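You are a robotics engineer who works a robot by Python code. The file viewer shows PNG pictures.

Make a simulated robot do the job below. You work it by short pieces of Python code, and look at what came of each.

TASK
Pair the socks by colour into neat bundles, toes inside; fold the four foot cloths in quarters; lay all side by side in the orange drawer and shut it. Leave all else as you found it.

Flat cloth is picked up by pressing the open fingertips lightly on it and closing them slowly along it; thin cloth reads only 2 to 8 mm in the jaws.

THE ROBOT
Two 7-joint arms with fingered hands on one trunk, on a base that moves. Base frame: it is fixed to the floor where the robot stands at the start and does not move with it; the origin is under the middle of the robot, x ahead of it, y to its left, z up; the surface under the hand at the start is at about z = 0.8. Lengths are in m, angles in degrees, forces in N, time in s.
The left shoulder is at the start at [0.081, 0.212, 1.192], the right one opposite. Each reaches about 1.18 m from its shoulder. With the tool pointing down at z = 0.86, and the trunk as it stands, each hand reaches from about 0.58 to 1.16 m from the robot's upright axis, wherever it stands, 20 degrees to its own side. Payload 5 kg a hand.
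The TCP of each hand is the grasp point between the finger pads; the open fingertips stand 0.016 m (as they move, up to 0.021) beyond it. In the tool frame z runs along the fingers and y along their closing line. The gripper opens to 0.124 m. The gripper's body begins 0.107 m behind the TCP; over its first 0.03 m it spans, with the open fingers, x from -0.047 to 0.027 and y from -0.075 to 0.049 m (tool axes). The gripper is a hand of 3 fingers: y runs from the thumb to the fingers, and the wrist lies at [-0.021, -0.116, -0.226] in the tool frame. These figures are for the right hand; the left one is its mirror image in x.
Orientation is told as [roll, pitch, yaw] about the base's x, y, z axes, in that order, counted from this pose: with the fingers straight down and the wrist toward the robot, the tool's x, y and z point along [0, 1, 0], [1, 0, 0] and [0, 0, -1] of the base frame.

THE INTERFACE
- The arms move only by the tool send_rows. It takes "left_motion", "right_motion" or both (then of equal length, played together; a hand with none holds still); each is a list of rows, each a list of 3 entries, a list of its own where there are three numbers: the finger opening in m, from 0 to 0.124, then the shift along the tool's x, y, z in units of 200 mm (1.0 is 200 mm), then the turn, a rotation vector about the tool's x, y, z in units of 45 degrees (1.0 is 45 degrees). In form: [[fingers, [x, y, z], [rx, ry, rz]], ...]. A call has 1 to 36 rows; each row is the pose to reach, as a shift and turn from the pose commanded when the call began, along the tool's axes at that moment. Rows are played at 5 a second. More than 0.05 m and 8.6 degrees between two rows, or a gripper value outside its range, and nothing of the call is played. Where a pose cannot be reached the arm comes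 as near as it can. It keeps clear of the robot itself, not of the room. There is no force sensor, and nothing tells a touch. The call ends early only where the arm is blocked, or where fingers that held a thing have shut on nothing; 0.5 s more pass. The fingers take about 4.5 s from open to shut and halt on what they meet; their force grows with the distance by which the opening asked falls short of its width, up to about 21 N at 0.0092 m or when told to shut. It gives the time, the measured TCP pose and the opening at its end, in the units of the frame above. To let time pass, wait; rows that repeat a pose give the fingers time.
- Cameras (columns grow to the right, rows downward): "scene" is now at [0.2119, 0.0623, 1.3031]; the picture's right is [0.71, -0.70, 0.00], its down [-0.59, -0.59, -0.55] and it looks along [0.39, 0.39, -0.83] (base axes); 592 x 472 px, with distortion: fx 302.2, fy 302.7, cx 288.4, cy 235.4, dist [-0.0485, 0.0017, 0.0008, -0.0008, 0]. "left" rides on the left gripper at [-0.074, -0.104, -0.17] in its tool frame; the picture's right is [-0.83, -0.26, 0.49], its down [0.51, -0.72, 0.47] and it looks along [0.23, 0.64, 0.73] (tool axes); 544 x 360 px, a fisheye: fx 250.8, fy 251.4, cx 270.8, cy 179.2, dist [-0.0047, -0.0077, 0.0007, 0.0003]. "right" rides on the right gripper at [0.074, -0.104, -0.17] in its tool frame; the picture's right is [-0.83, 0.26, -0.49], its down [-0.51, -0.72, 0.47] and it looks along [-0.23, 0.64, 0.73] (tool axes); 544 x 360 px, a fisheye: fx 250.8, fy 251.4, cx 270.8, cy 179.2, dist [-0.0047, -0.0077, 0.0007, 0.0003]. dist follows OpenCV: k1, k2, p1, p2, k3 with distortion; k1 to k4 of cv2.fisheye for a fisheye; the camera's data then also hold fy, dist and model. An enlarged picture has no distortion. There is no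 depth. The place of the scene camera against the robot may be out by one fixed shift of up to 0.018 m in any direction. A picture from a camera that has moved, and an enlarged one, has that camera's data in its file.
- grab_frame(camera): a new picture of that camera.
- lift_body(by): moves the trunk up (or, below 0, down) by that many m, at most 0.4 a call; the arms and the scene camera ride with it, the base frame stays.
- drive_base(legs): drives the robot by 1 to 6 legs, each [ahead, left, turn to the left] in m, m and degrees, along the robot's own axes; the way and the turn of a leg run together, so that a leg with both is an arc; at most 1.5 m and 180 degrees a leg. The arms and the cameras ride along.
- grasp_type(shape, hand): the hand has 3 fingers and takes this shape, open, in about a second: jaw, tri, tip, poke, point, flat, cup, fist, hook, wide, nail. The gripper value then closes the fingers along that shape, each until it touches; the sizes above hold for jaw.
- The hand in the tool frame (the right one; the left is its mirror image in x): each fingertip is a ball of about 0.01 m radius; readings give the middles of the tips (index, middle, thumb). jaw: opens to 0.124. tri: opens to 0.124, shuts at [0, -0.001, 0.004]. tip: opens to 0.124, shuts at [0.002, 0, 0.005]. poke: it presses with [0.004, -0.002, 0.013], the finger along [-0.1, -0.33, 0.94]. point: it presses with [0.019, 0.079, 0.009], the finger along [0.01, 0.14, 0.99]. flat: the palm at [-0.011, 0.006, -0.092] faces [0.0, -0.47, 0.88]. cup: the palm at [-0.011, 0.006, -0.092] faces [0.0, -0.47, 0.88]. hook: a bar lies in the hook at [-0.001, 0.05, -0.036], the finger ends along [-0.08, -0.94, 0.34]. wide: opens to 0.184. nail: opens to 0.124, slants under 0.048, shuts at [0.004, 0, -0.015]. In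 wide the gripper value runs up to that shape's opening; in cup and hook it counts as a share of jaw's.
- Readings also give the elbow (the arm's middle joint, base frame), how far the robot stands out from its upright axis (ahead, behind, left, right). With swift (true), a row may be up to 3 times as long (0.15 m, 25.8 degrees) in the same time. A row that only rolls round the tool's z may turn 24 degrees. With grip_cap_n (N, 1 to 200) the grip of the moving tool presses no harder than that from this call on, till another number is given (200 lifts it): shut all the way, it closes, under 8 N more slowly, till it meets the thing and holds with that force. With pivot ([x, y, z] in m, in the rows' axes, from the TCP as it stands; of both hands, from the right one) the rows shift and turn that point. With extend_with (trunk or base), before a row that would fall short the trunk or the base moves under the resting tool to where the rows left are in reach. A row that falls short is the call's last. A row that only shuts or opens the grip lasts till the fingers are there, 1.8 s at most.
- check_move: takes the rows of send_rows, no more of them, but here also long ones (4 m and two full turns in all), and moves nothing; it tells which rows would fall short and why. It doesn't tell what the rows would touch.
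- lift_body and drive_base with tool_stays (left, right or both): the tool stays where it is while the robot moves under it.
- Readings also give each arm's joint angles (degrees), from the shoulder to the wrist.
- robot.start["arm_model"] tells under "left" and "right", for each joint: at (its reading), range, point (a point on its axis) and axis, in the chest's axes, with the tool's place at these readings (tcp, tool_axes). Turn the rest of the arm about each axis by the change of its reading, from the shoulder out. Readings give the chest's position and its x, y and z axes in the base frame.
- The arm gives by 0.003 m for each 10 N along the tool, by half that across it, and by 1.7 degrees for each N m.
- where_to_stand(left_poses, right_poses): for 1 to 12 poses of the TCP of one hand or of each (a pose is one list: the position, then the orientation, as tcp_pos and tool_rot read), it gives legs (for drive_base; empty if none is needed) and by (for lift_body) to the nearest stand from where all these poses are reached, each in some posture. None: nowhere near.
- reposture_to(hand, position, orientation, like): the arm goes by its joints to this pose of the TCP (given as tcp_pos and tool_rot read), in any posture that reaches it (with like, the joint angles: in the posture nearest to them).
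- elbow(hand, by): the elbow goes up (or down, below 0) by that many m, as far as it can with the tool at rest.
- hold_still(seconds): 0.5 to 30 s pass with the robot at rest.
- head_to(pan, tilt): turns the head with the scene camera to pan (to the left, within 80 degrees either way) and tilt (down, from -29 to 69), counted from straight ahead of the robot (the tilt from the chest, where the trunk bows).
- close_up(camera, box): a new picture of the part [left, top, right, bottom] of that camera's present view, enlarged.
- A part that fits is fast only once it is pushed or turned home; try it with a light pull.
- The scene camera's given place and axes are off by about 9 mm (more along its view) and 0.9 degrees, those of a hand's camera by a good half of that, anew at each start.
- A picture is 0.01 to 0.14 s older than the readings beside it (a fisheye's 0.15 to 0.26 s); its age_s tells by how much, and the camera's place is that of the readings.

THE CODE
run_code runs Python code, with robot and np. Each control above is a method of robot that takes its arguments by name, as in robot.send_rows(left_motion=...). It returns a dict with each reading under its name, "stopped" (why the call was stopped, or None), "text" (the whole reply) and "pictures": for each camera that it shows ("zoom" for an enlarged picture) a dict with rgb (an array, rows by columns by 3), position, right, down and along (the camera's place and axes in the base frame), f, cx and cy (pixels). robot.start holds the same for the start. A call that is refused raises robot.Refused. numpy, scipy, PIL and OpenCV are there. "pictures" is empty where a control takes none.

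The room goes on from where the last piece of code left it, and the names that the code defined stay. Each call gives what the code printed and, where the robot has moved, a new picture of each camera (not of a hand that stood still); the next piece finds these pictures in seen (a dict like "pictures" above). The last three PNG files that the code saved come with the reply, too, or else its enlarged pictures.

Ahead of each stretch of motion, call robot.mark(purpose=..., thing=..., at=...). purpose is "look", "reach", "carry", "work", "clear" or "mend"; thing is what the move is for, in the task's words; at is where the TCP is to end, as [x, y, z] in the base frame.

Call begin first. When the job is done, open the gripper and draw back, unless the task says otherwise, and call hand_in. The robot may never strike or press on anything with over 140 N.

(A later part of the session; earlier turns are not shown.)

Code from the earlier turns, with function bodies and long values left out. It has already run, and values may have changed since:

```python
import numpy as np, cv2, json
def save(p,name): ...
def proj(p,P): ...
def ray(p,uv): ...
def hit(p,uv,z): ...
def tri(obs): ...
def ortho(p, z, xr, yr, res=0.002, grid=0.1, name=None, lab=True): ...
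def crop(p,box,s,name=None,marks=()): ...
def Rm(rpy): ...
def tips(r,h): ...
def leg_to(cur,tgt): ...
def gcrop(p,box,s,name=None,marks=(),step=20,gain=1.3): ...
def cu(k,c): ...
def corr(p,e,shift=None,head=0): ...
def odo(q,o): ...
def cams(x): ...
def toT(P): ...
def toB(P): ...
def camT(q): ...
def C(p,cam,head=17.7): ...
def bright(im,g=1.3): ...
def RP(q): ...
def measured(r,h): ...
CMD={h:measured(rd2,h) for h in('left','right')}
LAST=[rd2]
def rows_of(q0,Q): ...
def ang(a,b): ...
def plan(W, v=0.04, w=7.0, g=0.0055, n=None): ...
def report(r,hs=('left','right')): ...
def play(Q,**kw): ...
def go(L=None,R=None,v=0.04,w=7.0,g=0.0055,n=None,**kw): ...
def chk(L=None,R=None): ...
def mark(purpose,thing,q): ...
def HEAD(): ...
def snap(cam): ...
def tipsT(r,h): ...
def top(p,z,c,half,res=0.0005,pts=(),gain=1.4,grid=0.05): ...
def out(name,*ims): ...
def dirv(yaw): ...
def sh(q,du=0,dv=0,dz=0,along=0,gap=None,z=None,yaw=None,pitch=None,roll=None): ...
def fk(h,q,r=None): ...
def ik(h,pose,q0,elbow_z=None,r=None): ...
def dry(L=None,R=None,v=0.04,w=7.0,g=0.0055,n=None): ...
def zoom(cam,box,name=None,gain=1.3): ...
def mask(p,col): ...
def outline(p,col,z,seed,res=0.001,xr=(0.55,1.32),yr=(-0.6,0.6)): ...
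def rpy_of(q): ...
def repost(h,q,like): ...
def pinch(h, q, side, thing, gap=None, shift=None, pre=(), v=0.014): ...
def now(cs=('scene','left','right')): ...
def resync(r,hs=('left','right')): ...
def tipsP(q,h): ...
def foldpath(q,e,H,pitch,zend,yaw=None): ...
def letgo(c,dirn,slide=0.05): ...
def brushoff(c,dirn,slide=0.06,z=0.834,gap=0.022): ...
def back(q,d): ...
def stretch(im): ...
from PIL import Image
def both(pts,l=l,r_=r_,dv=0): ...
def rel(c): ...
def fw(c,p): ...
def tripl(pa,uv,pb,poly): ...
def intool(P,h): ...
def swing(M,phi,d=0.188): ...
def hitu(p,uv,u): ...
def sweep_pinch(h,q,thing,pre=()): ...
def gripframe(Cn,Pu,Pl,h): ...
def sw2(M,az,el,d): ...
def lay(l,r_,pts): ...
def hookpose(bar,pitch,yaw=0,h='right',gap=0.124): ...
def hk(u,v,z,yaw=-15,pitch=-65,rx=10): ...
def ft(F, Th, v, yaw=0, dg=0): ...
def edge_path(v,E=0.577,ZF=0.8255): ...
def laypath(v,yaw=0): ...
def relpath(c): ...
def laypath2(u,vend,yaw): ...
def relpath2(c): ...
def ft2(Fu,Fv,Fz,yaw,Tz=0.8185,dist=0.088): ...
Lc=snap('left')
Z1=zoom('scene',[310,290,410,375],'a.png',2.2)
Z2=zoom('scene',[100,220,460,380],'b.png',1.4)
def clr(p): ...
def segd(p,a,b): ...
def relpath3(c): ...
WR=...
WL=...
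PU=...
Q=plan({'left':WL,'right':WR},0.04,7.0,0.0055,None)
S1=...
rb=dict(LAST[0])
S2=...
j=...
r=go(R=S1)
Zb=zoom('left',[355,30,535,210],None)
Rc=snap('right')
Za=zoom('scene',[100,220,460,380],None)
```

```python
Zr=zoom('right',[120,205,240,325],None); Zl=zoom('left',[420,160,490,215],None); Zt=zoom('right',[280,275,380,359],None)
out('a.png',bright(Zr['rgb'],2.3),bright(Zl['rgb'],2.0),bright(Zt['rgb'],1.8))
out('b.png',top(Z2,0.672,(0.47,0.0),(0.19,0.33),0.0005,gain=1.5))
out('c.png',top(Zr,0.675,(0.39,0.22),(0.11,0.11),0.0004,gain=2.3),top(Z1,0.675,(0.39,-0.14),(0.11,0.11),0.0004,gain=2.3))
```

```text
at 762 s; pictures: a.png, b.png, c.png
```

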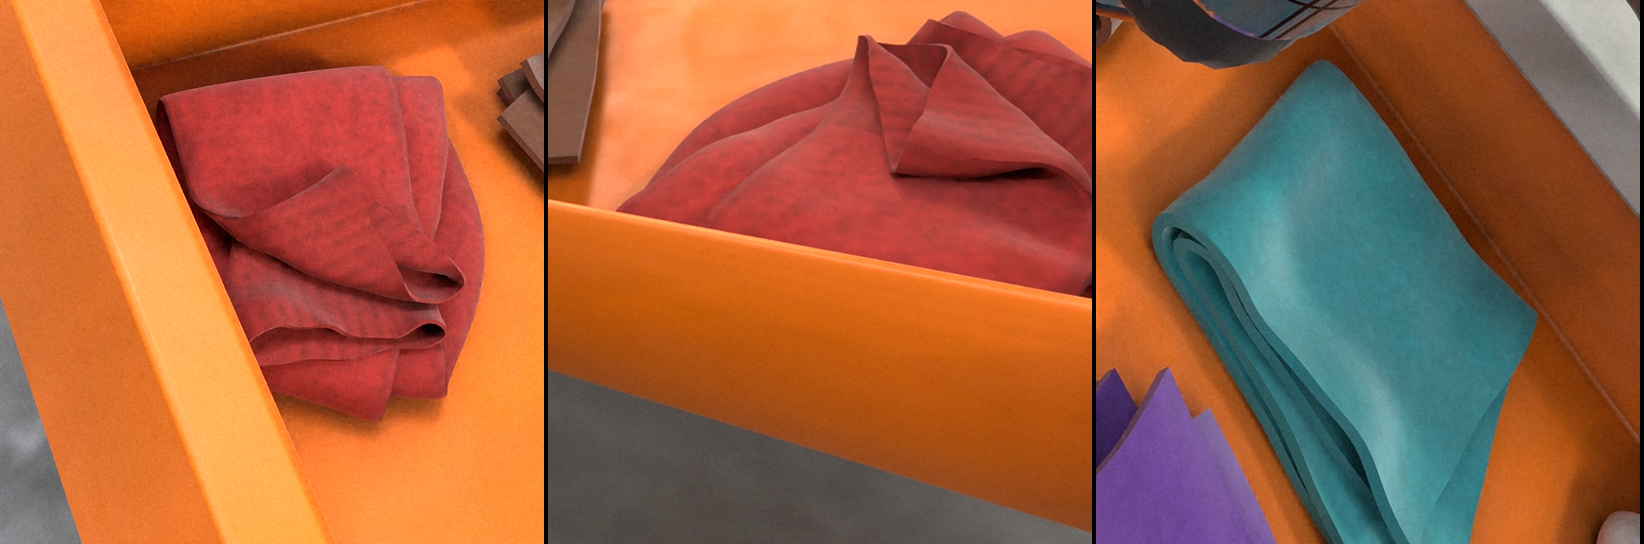

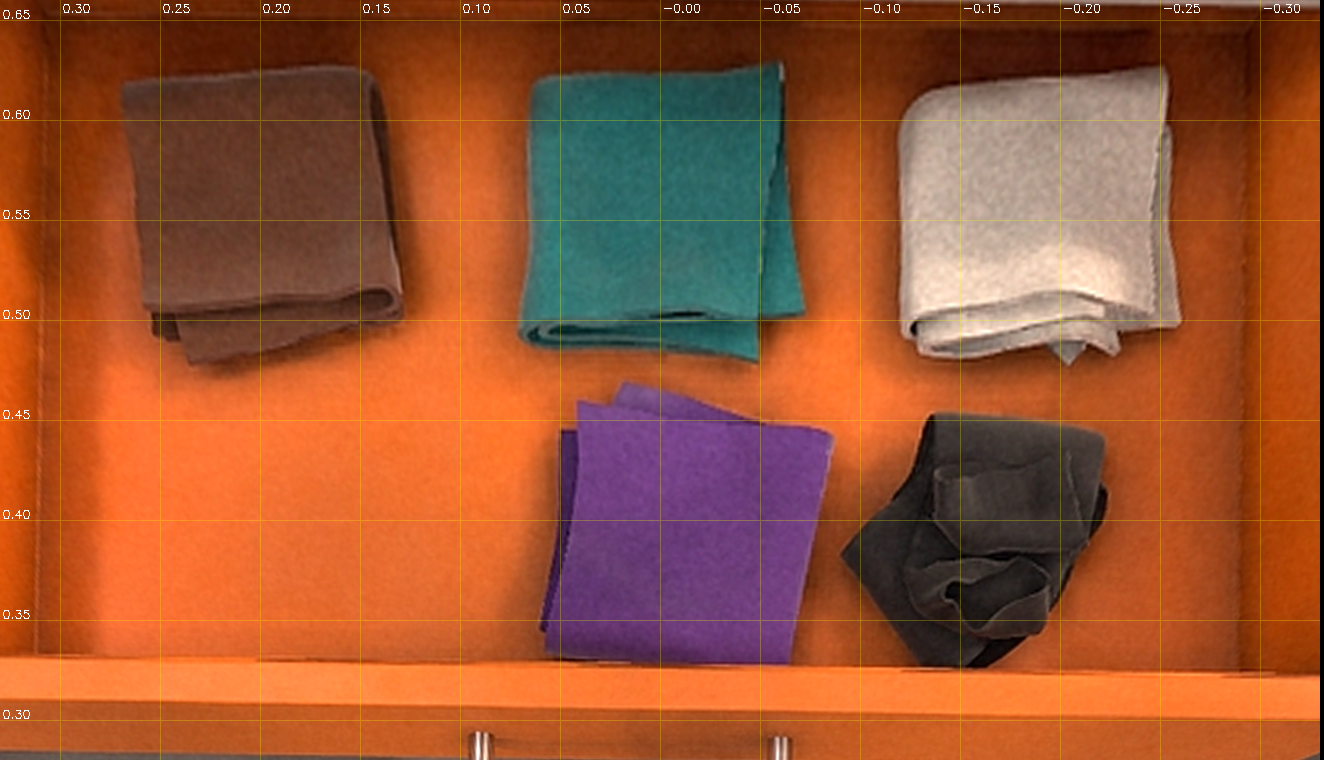

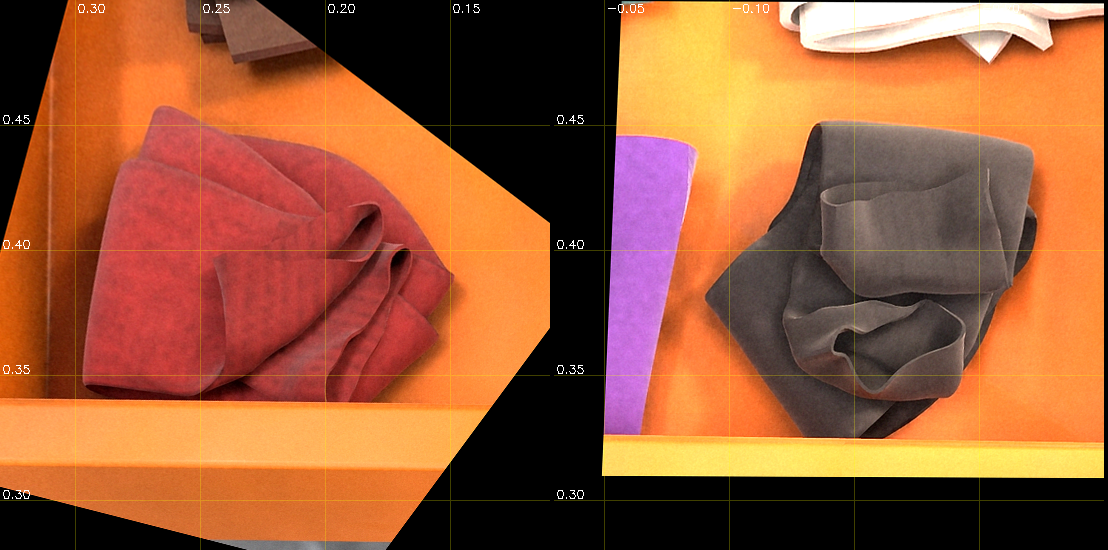

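```python
mark('reach','orange drawer',np.array([0.235,0.15,0.722]))
r=robot.drive_base(legs=[[-0.14,0,0]]); resync(r); report(r); print([ (k,v) for k,v in r.items() if 'base' in k])
c=CMD['right']
S2=[np.array([0.226,0.16,0.79,32,-28,0,0.006]),np.array([0.232,0.15,0.724,26,-41,0,0])]
PU=[np.array([0.262,0.15,0.72,25,-43,0,0]),np.array([0.40,0.15,0.718,19,-49,0,0]),np.array([0.54,0.15,0.716,15,-55,0,0])]
dry(R=S2+PU+[sh(PU[-1],du=0.022)])
Q=plan({'right':S2},0.03,6.0,0.0055,None)['right']
print([min(clr(t[:3]) for t in tipsP(q,'right')).round(3) for q in Q])
Rc=snap('right'); Lc=snap('left')
pts=[np.array([0.283,v,0.767]) for v in np.arange(-0.3,0.35,0.05)]+[np.array([0.579,v,0.803]) for v in np.arange(-0.3,0.55,0.05)]+[np.array([0.248,v,0.709]) for v in (-0.05,0,0.07)]
ims=[]
for p in (Rc,Lc):
    im=cv2.resize(bright(p['rgb'],1.7),None,fx=1.6,fy=1.6)
    for P in pts: cv2.circle(im,tuple(int(x) for x in proj(p,P)*1.6),2,(0,255,0),-1)
    ims.append(im)
out('a.png',*ims)
```

```text
left t=763.8 pos [0.3467 0.5082 0.9003] ypr [-34.9 -12.1   0.1] gap 0.0610 err mm [0. 0. 0.] tip bottoms [0.8943 0.894  0.8776]
right t=763.8 pos [0.246  0.1685 0.8404] ypr [ 37.9 -16.   -0.1] gap 0.0178 err mm [0. 0. 0.] tip bottoms [0.8306 0.8322 0.8208]
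[]
13 rows: every row is in reach
[np.float64(0.059), np.float64(0.048), np.float64(0.039), np.float64(0.038), np.float64(0.034)]
at 764 s; pictures: scene, right, left, a.png
```

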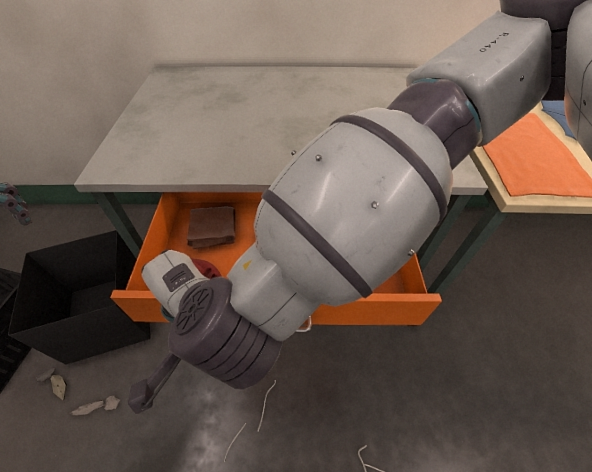

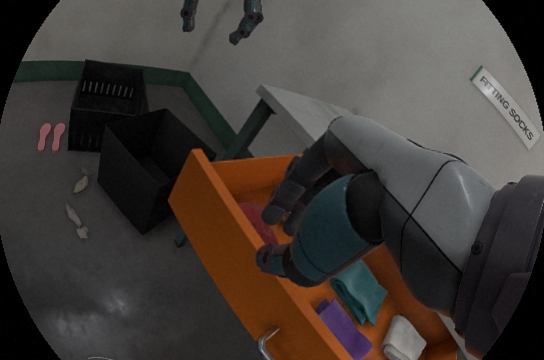

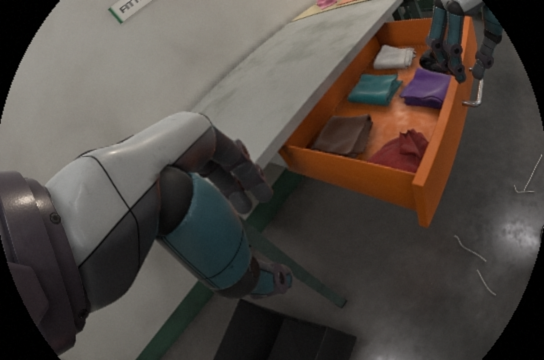

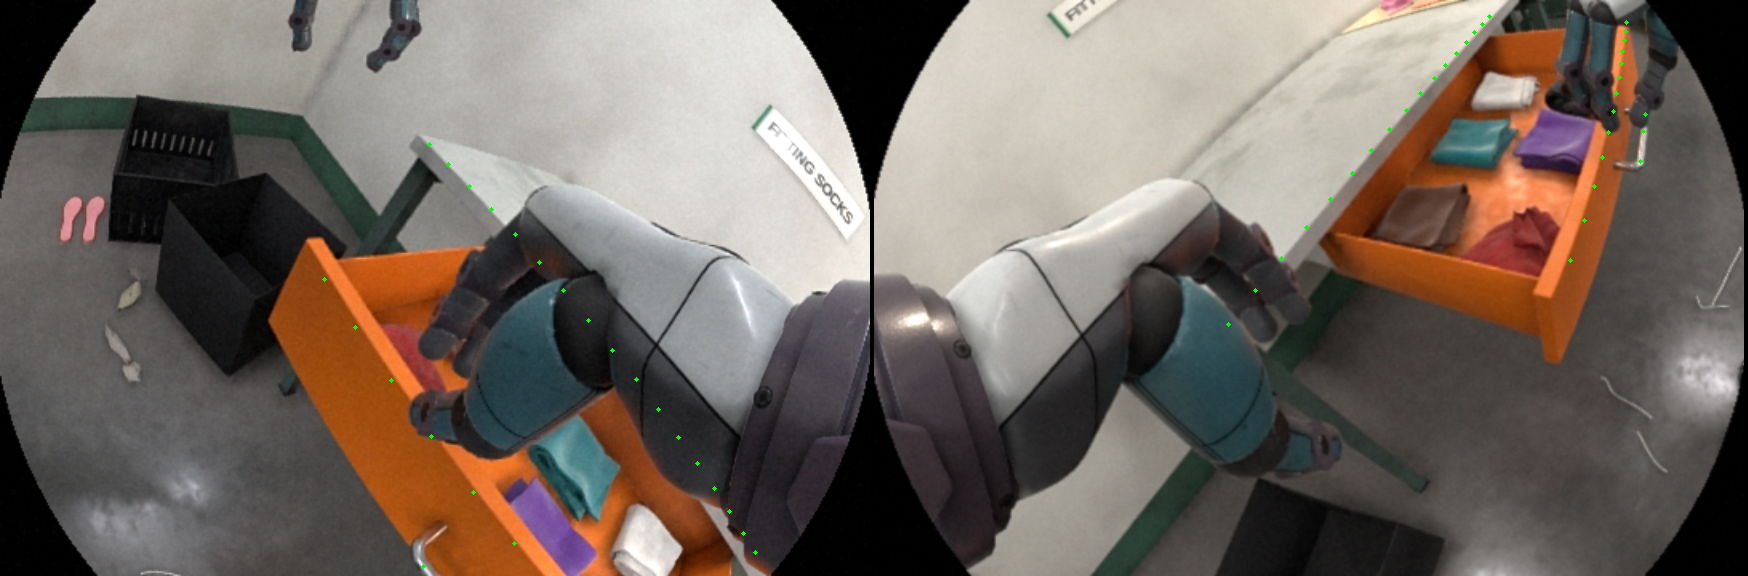

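```python
mark('work','orange drawer',np.array([0.557,0.15,0.716]))
PU=[np.array([0.264,0.15,0.72,25,-43,0,0]),np.array([0.40,0.15,0.718,19,-49,0,0]),np.array([0.536,0.15,0.716,15,-55,0,0])]
r=go(R=S2+PU,n=[3,3,4,7,8],grip_cap_n=20); print(r['right_joint angles'],toT(r['right_elbow']).round(3)); print(tipsT(r,'right').round(3))
Zl=zoom('left',[250,40,430,220],None); Zr=zoom('right',[120,60,340,280],None); Za=zoom('scene',[130,160,290,260],None)
out('a.png',bright(Zl['rgb'],1.8),bright(Zr['rgb'],1.8),bright(Za['rgb'],1.4))
```

```text
right t=769.3 pos [0.5319 0.151  0.7169] ypr [ 15.5 -55.2  -0.5] gap 0.0000 err mm [-4.1  1.   0.9] tip bottoms [0.7086 0.7069 0.6978]
[93.1, 17.2, -114.5, 94.2, -40.4, -78.7, 118.1] [ 0.273 -0.32   0.97 ]
[[0.536 0.162 0.719]
 [0.539 0.137 0.717]
 [0.528 0.15  0.708]]
at 770 s; pictures: scene, right, a.png
```

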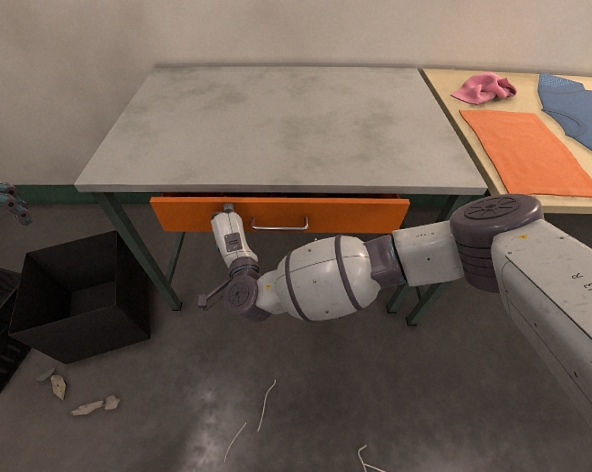

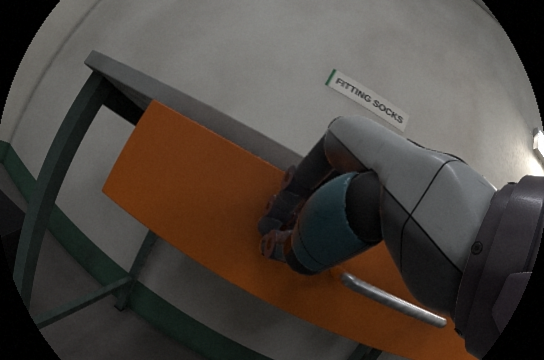

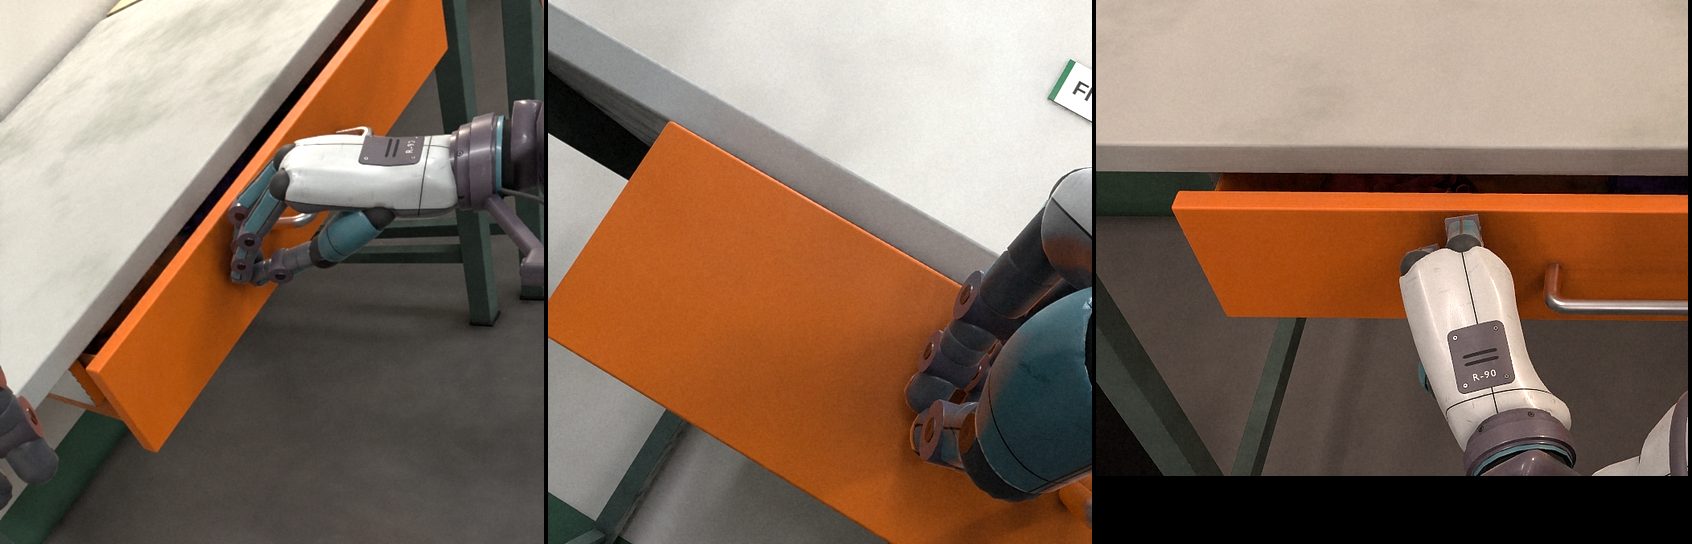

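```python
print(tri([(Za,(77,208)),(Zr,(122,122)),(Zl,(101,372))]))
print('edge',hit(Za,(100,143),0.803).round(4),hit(Zl,(150,218),0.803).round(4))
c=CMD['right'].copy(); f0=measured(LAST[0],'right')
r=go(R=[sh(c,du=0.022,pitch=-56),sh(c,du=0.036,pitch=-56)],n=[3,4]); print(tipsT(r,'right').round(4))
Zl=zoom('left',[250,90,360,200],None); Zr=zoom('right',[120,60,340,280],None); Za=zoom('scene',[130,160,290,260],None)
out('a.png',bright(Zl['rgb'],1.8),bright(Zr['rgb'],1.8),bright(Za['rgb'],1.4))
```

```text
(array([0.5555, 0.3375, 0.7675]), [array([-1.4,  1.8]), array([-6.6,  3.3]), array([-1.9, -5.2])])
edge [0.5839 0.3159 0.803 ] [0.5874 0.1886 0.803 ]
right t=771.6 pos [0.5663 0.151  0.7178] ypr [ 15.4 -56.2  -0.4] gap 0.0000 err mm [-5.7  1.   1.8] tip bottoms [0.7096 0.7085 0.6986]
[[0.5709 0.1614 0.7196]
 [0.5715 0.1376 0.7185]
 [0.5631 0.1501 0.7086]]
at 772 s; pictures: scene, right, a.png
```

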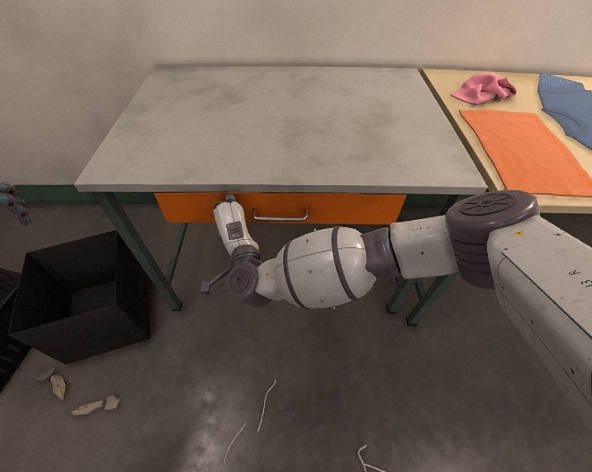

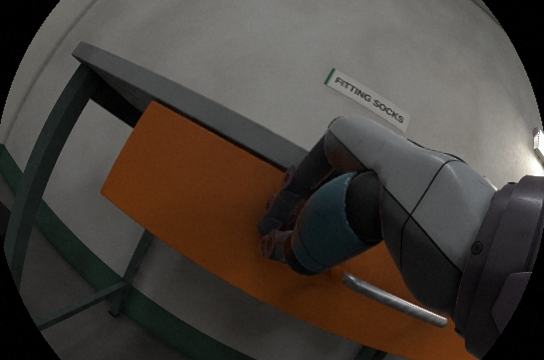

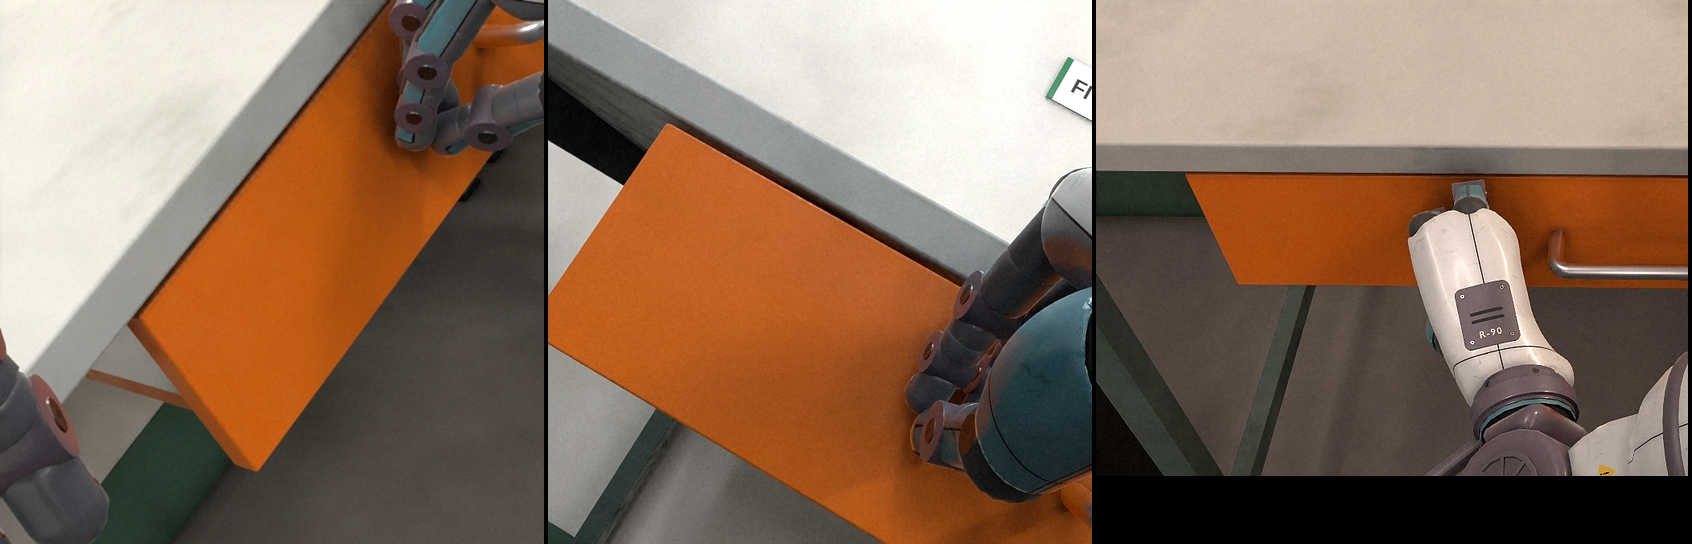

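```python
A=zoom('left',[265,140,315,190],None)
r=go(R=[sh(CMD['right'],du=0.003)],n=[2]); print(tipsT(r,'right').round(4))
B=zoom('left',[265,140,315,190],None)
out('a.png',bright(A['rgb'],1.8),bright(B['rgb'],1.8),np.clip(np.abs(A['rgb'].astype(float)-B['rgb'])*6,0,255).astype(np.uint8))
```

```text
right t=772.3 pos [0.5672 0.1512 0.7183] ypr [ 15.4 -56.5  -0.7] gap 0.0000 err mm [-7.8  1.2  2.3] tip bottoms [0.7101 0.7082 0.6991]
[[0.5718 0.1616 0.7201]
 [0.5715 0.1375 0.7182]
 [0.564  0.1503 0.7091]]
at 772 s; pictures: scene, a.png
```

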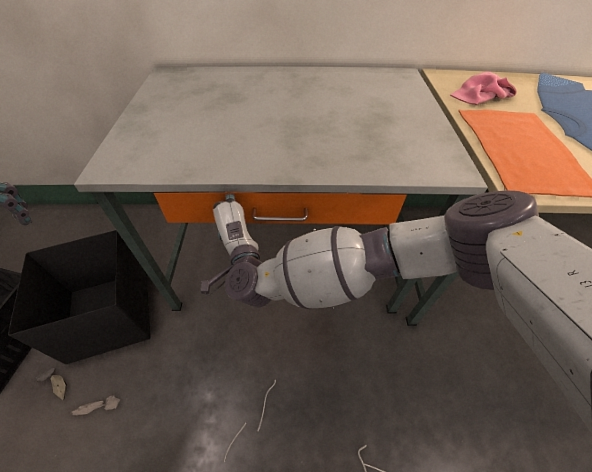

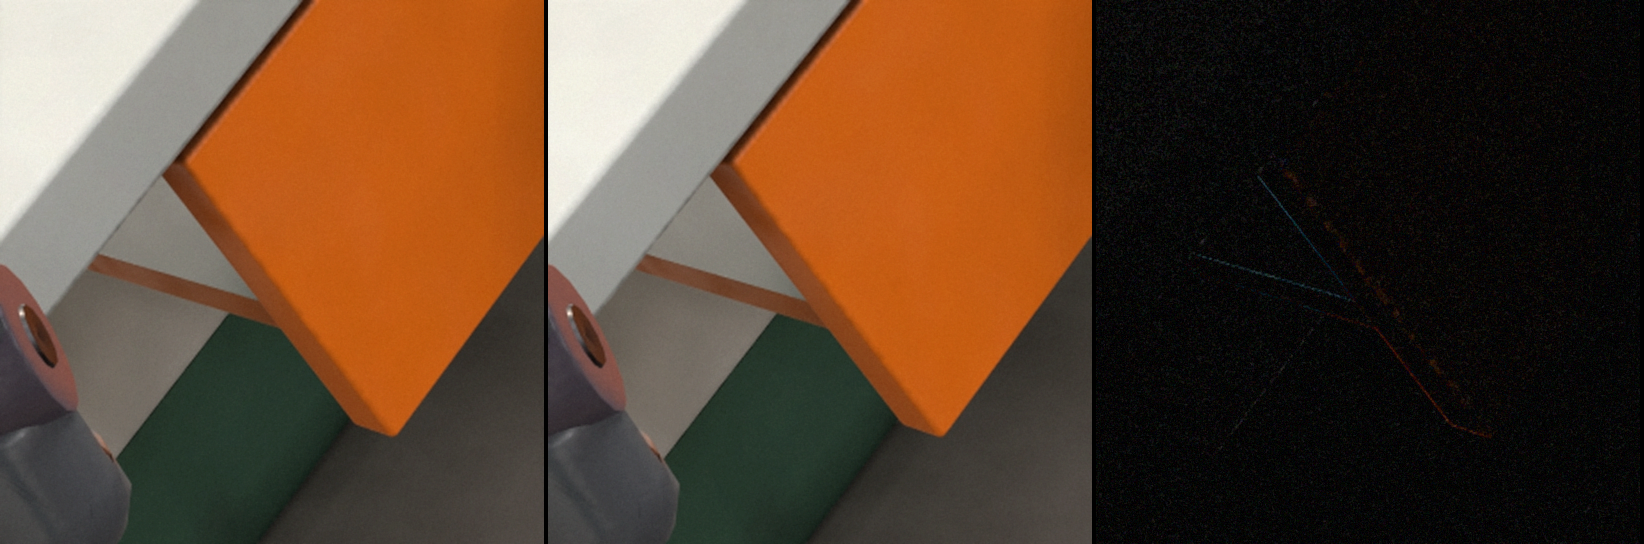

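```python
c=CMD['right']
WB=[sh(c,du=-0.05,dv=0.002,dz=0.005,gap=0.008),np.array([0.43,0.13,0.78,18,-42,0,0.05]),np.array([0.38,0.08,0.84,22,-28,0,0.085])]
if dry(R=WB):
    mark('clear','orange drawer',WB[-1])
    r=go(R=WB,n=[3,7,6],grip_cap_n=200); print(r['right_joint angles'],toT(r['right_elbow']).round(3))
B2=zoom('left',[265,140,315,190],None); Zl=zoom('left',[250,10,450,210],None)
out('a.png',bright(B2['rgb'],1.8),np.clip(np.abs(B2['rgb'].astype(float)-B['rgb'])*6,0,255).astype(np.uint8),bright(Zl['rgb'],1.8))
p0=robot.start['pictures']['scene']['rgb']
out('b.png',bright(p0,1.3),bright(snap('scene')['rgb'],1.3))
```

```text
16 rows: every row is in reach
right t=776.0 pos [0.38   0.0807 0.8397] ypr [ 21.9 -28.2   0.2] gap 0.0720 err mm [ 0.   0.7 -0.3] tip bottoms [0.8484 0.8479 0.8031]
[106.9, 33.0, -109.5, 132.4, -3.6, -78.5, 97.4] [ 0.271 -0.442  1.086]
at 776 s; pictures: scene, right, a.png, b.png
```

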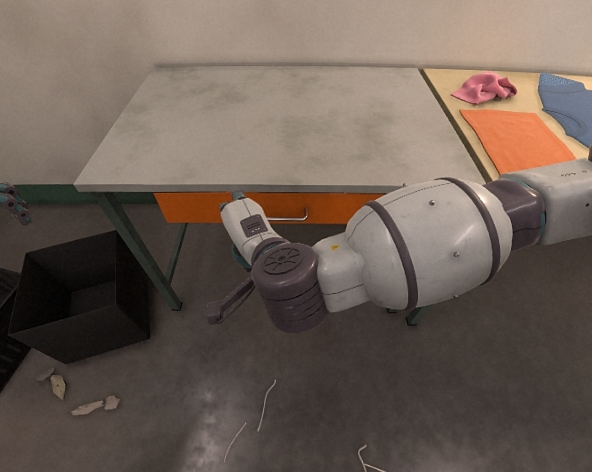

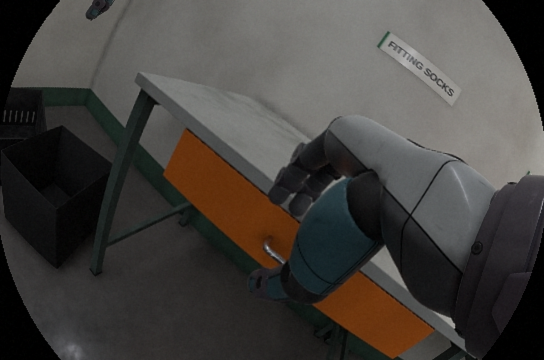

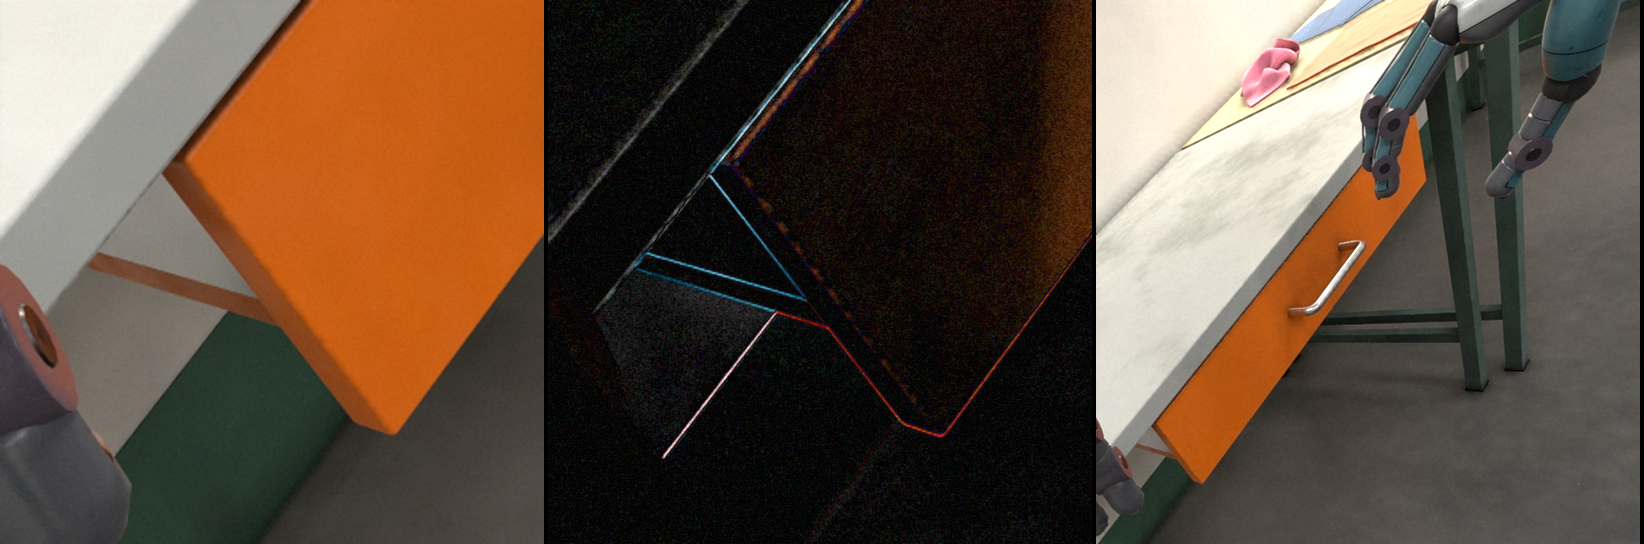

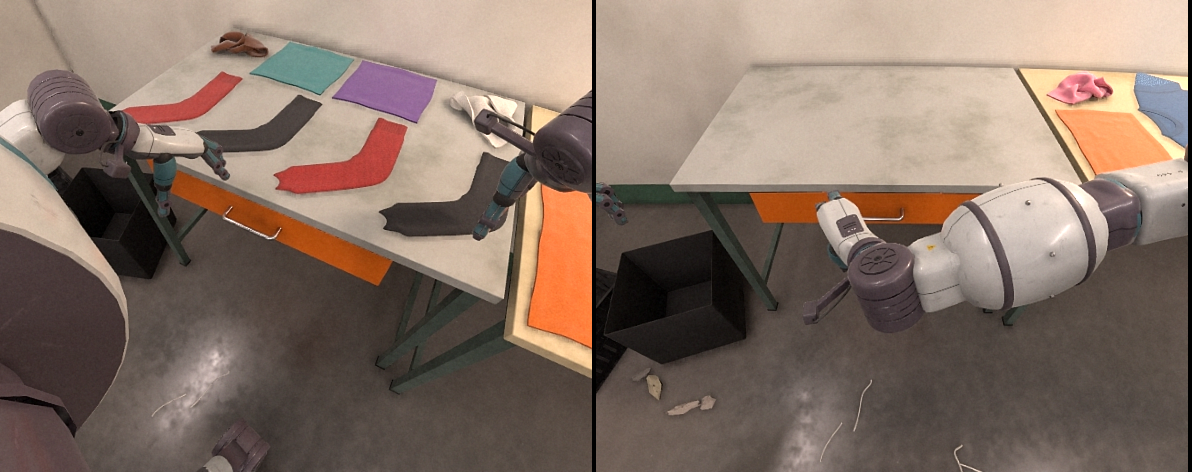

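Request:
hand_in()

```text
Handed in.
```

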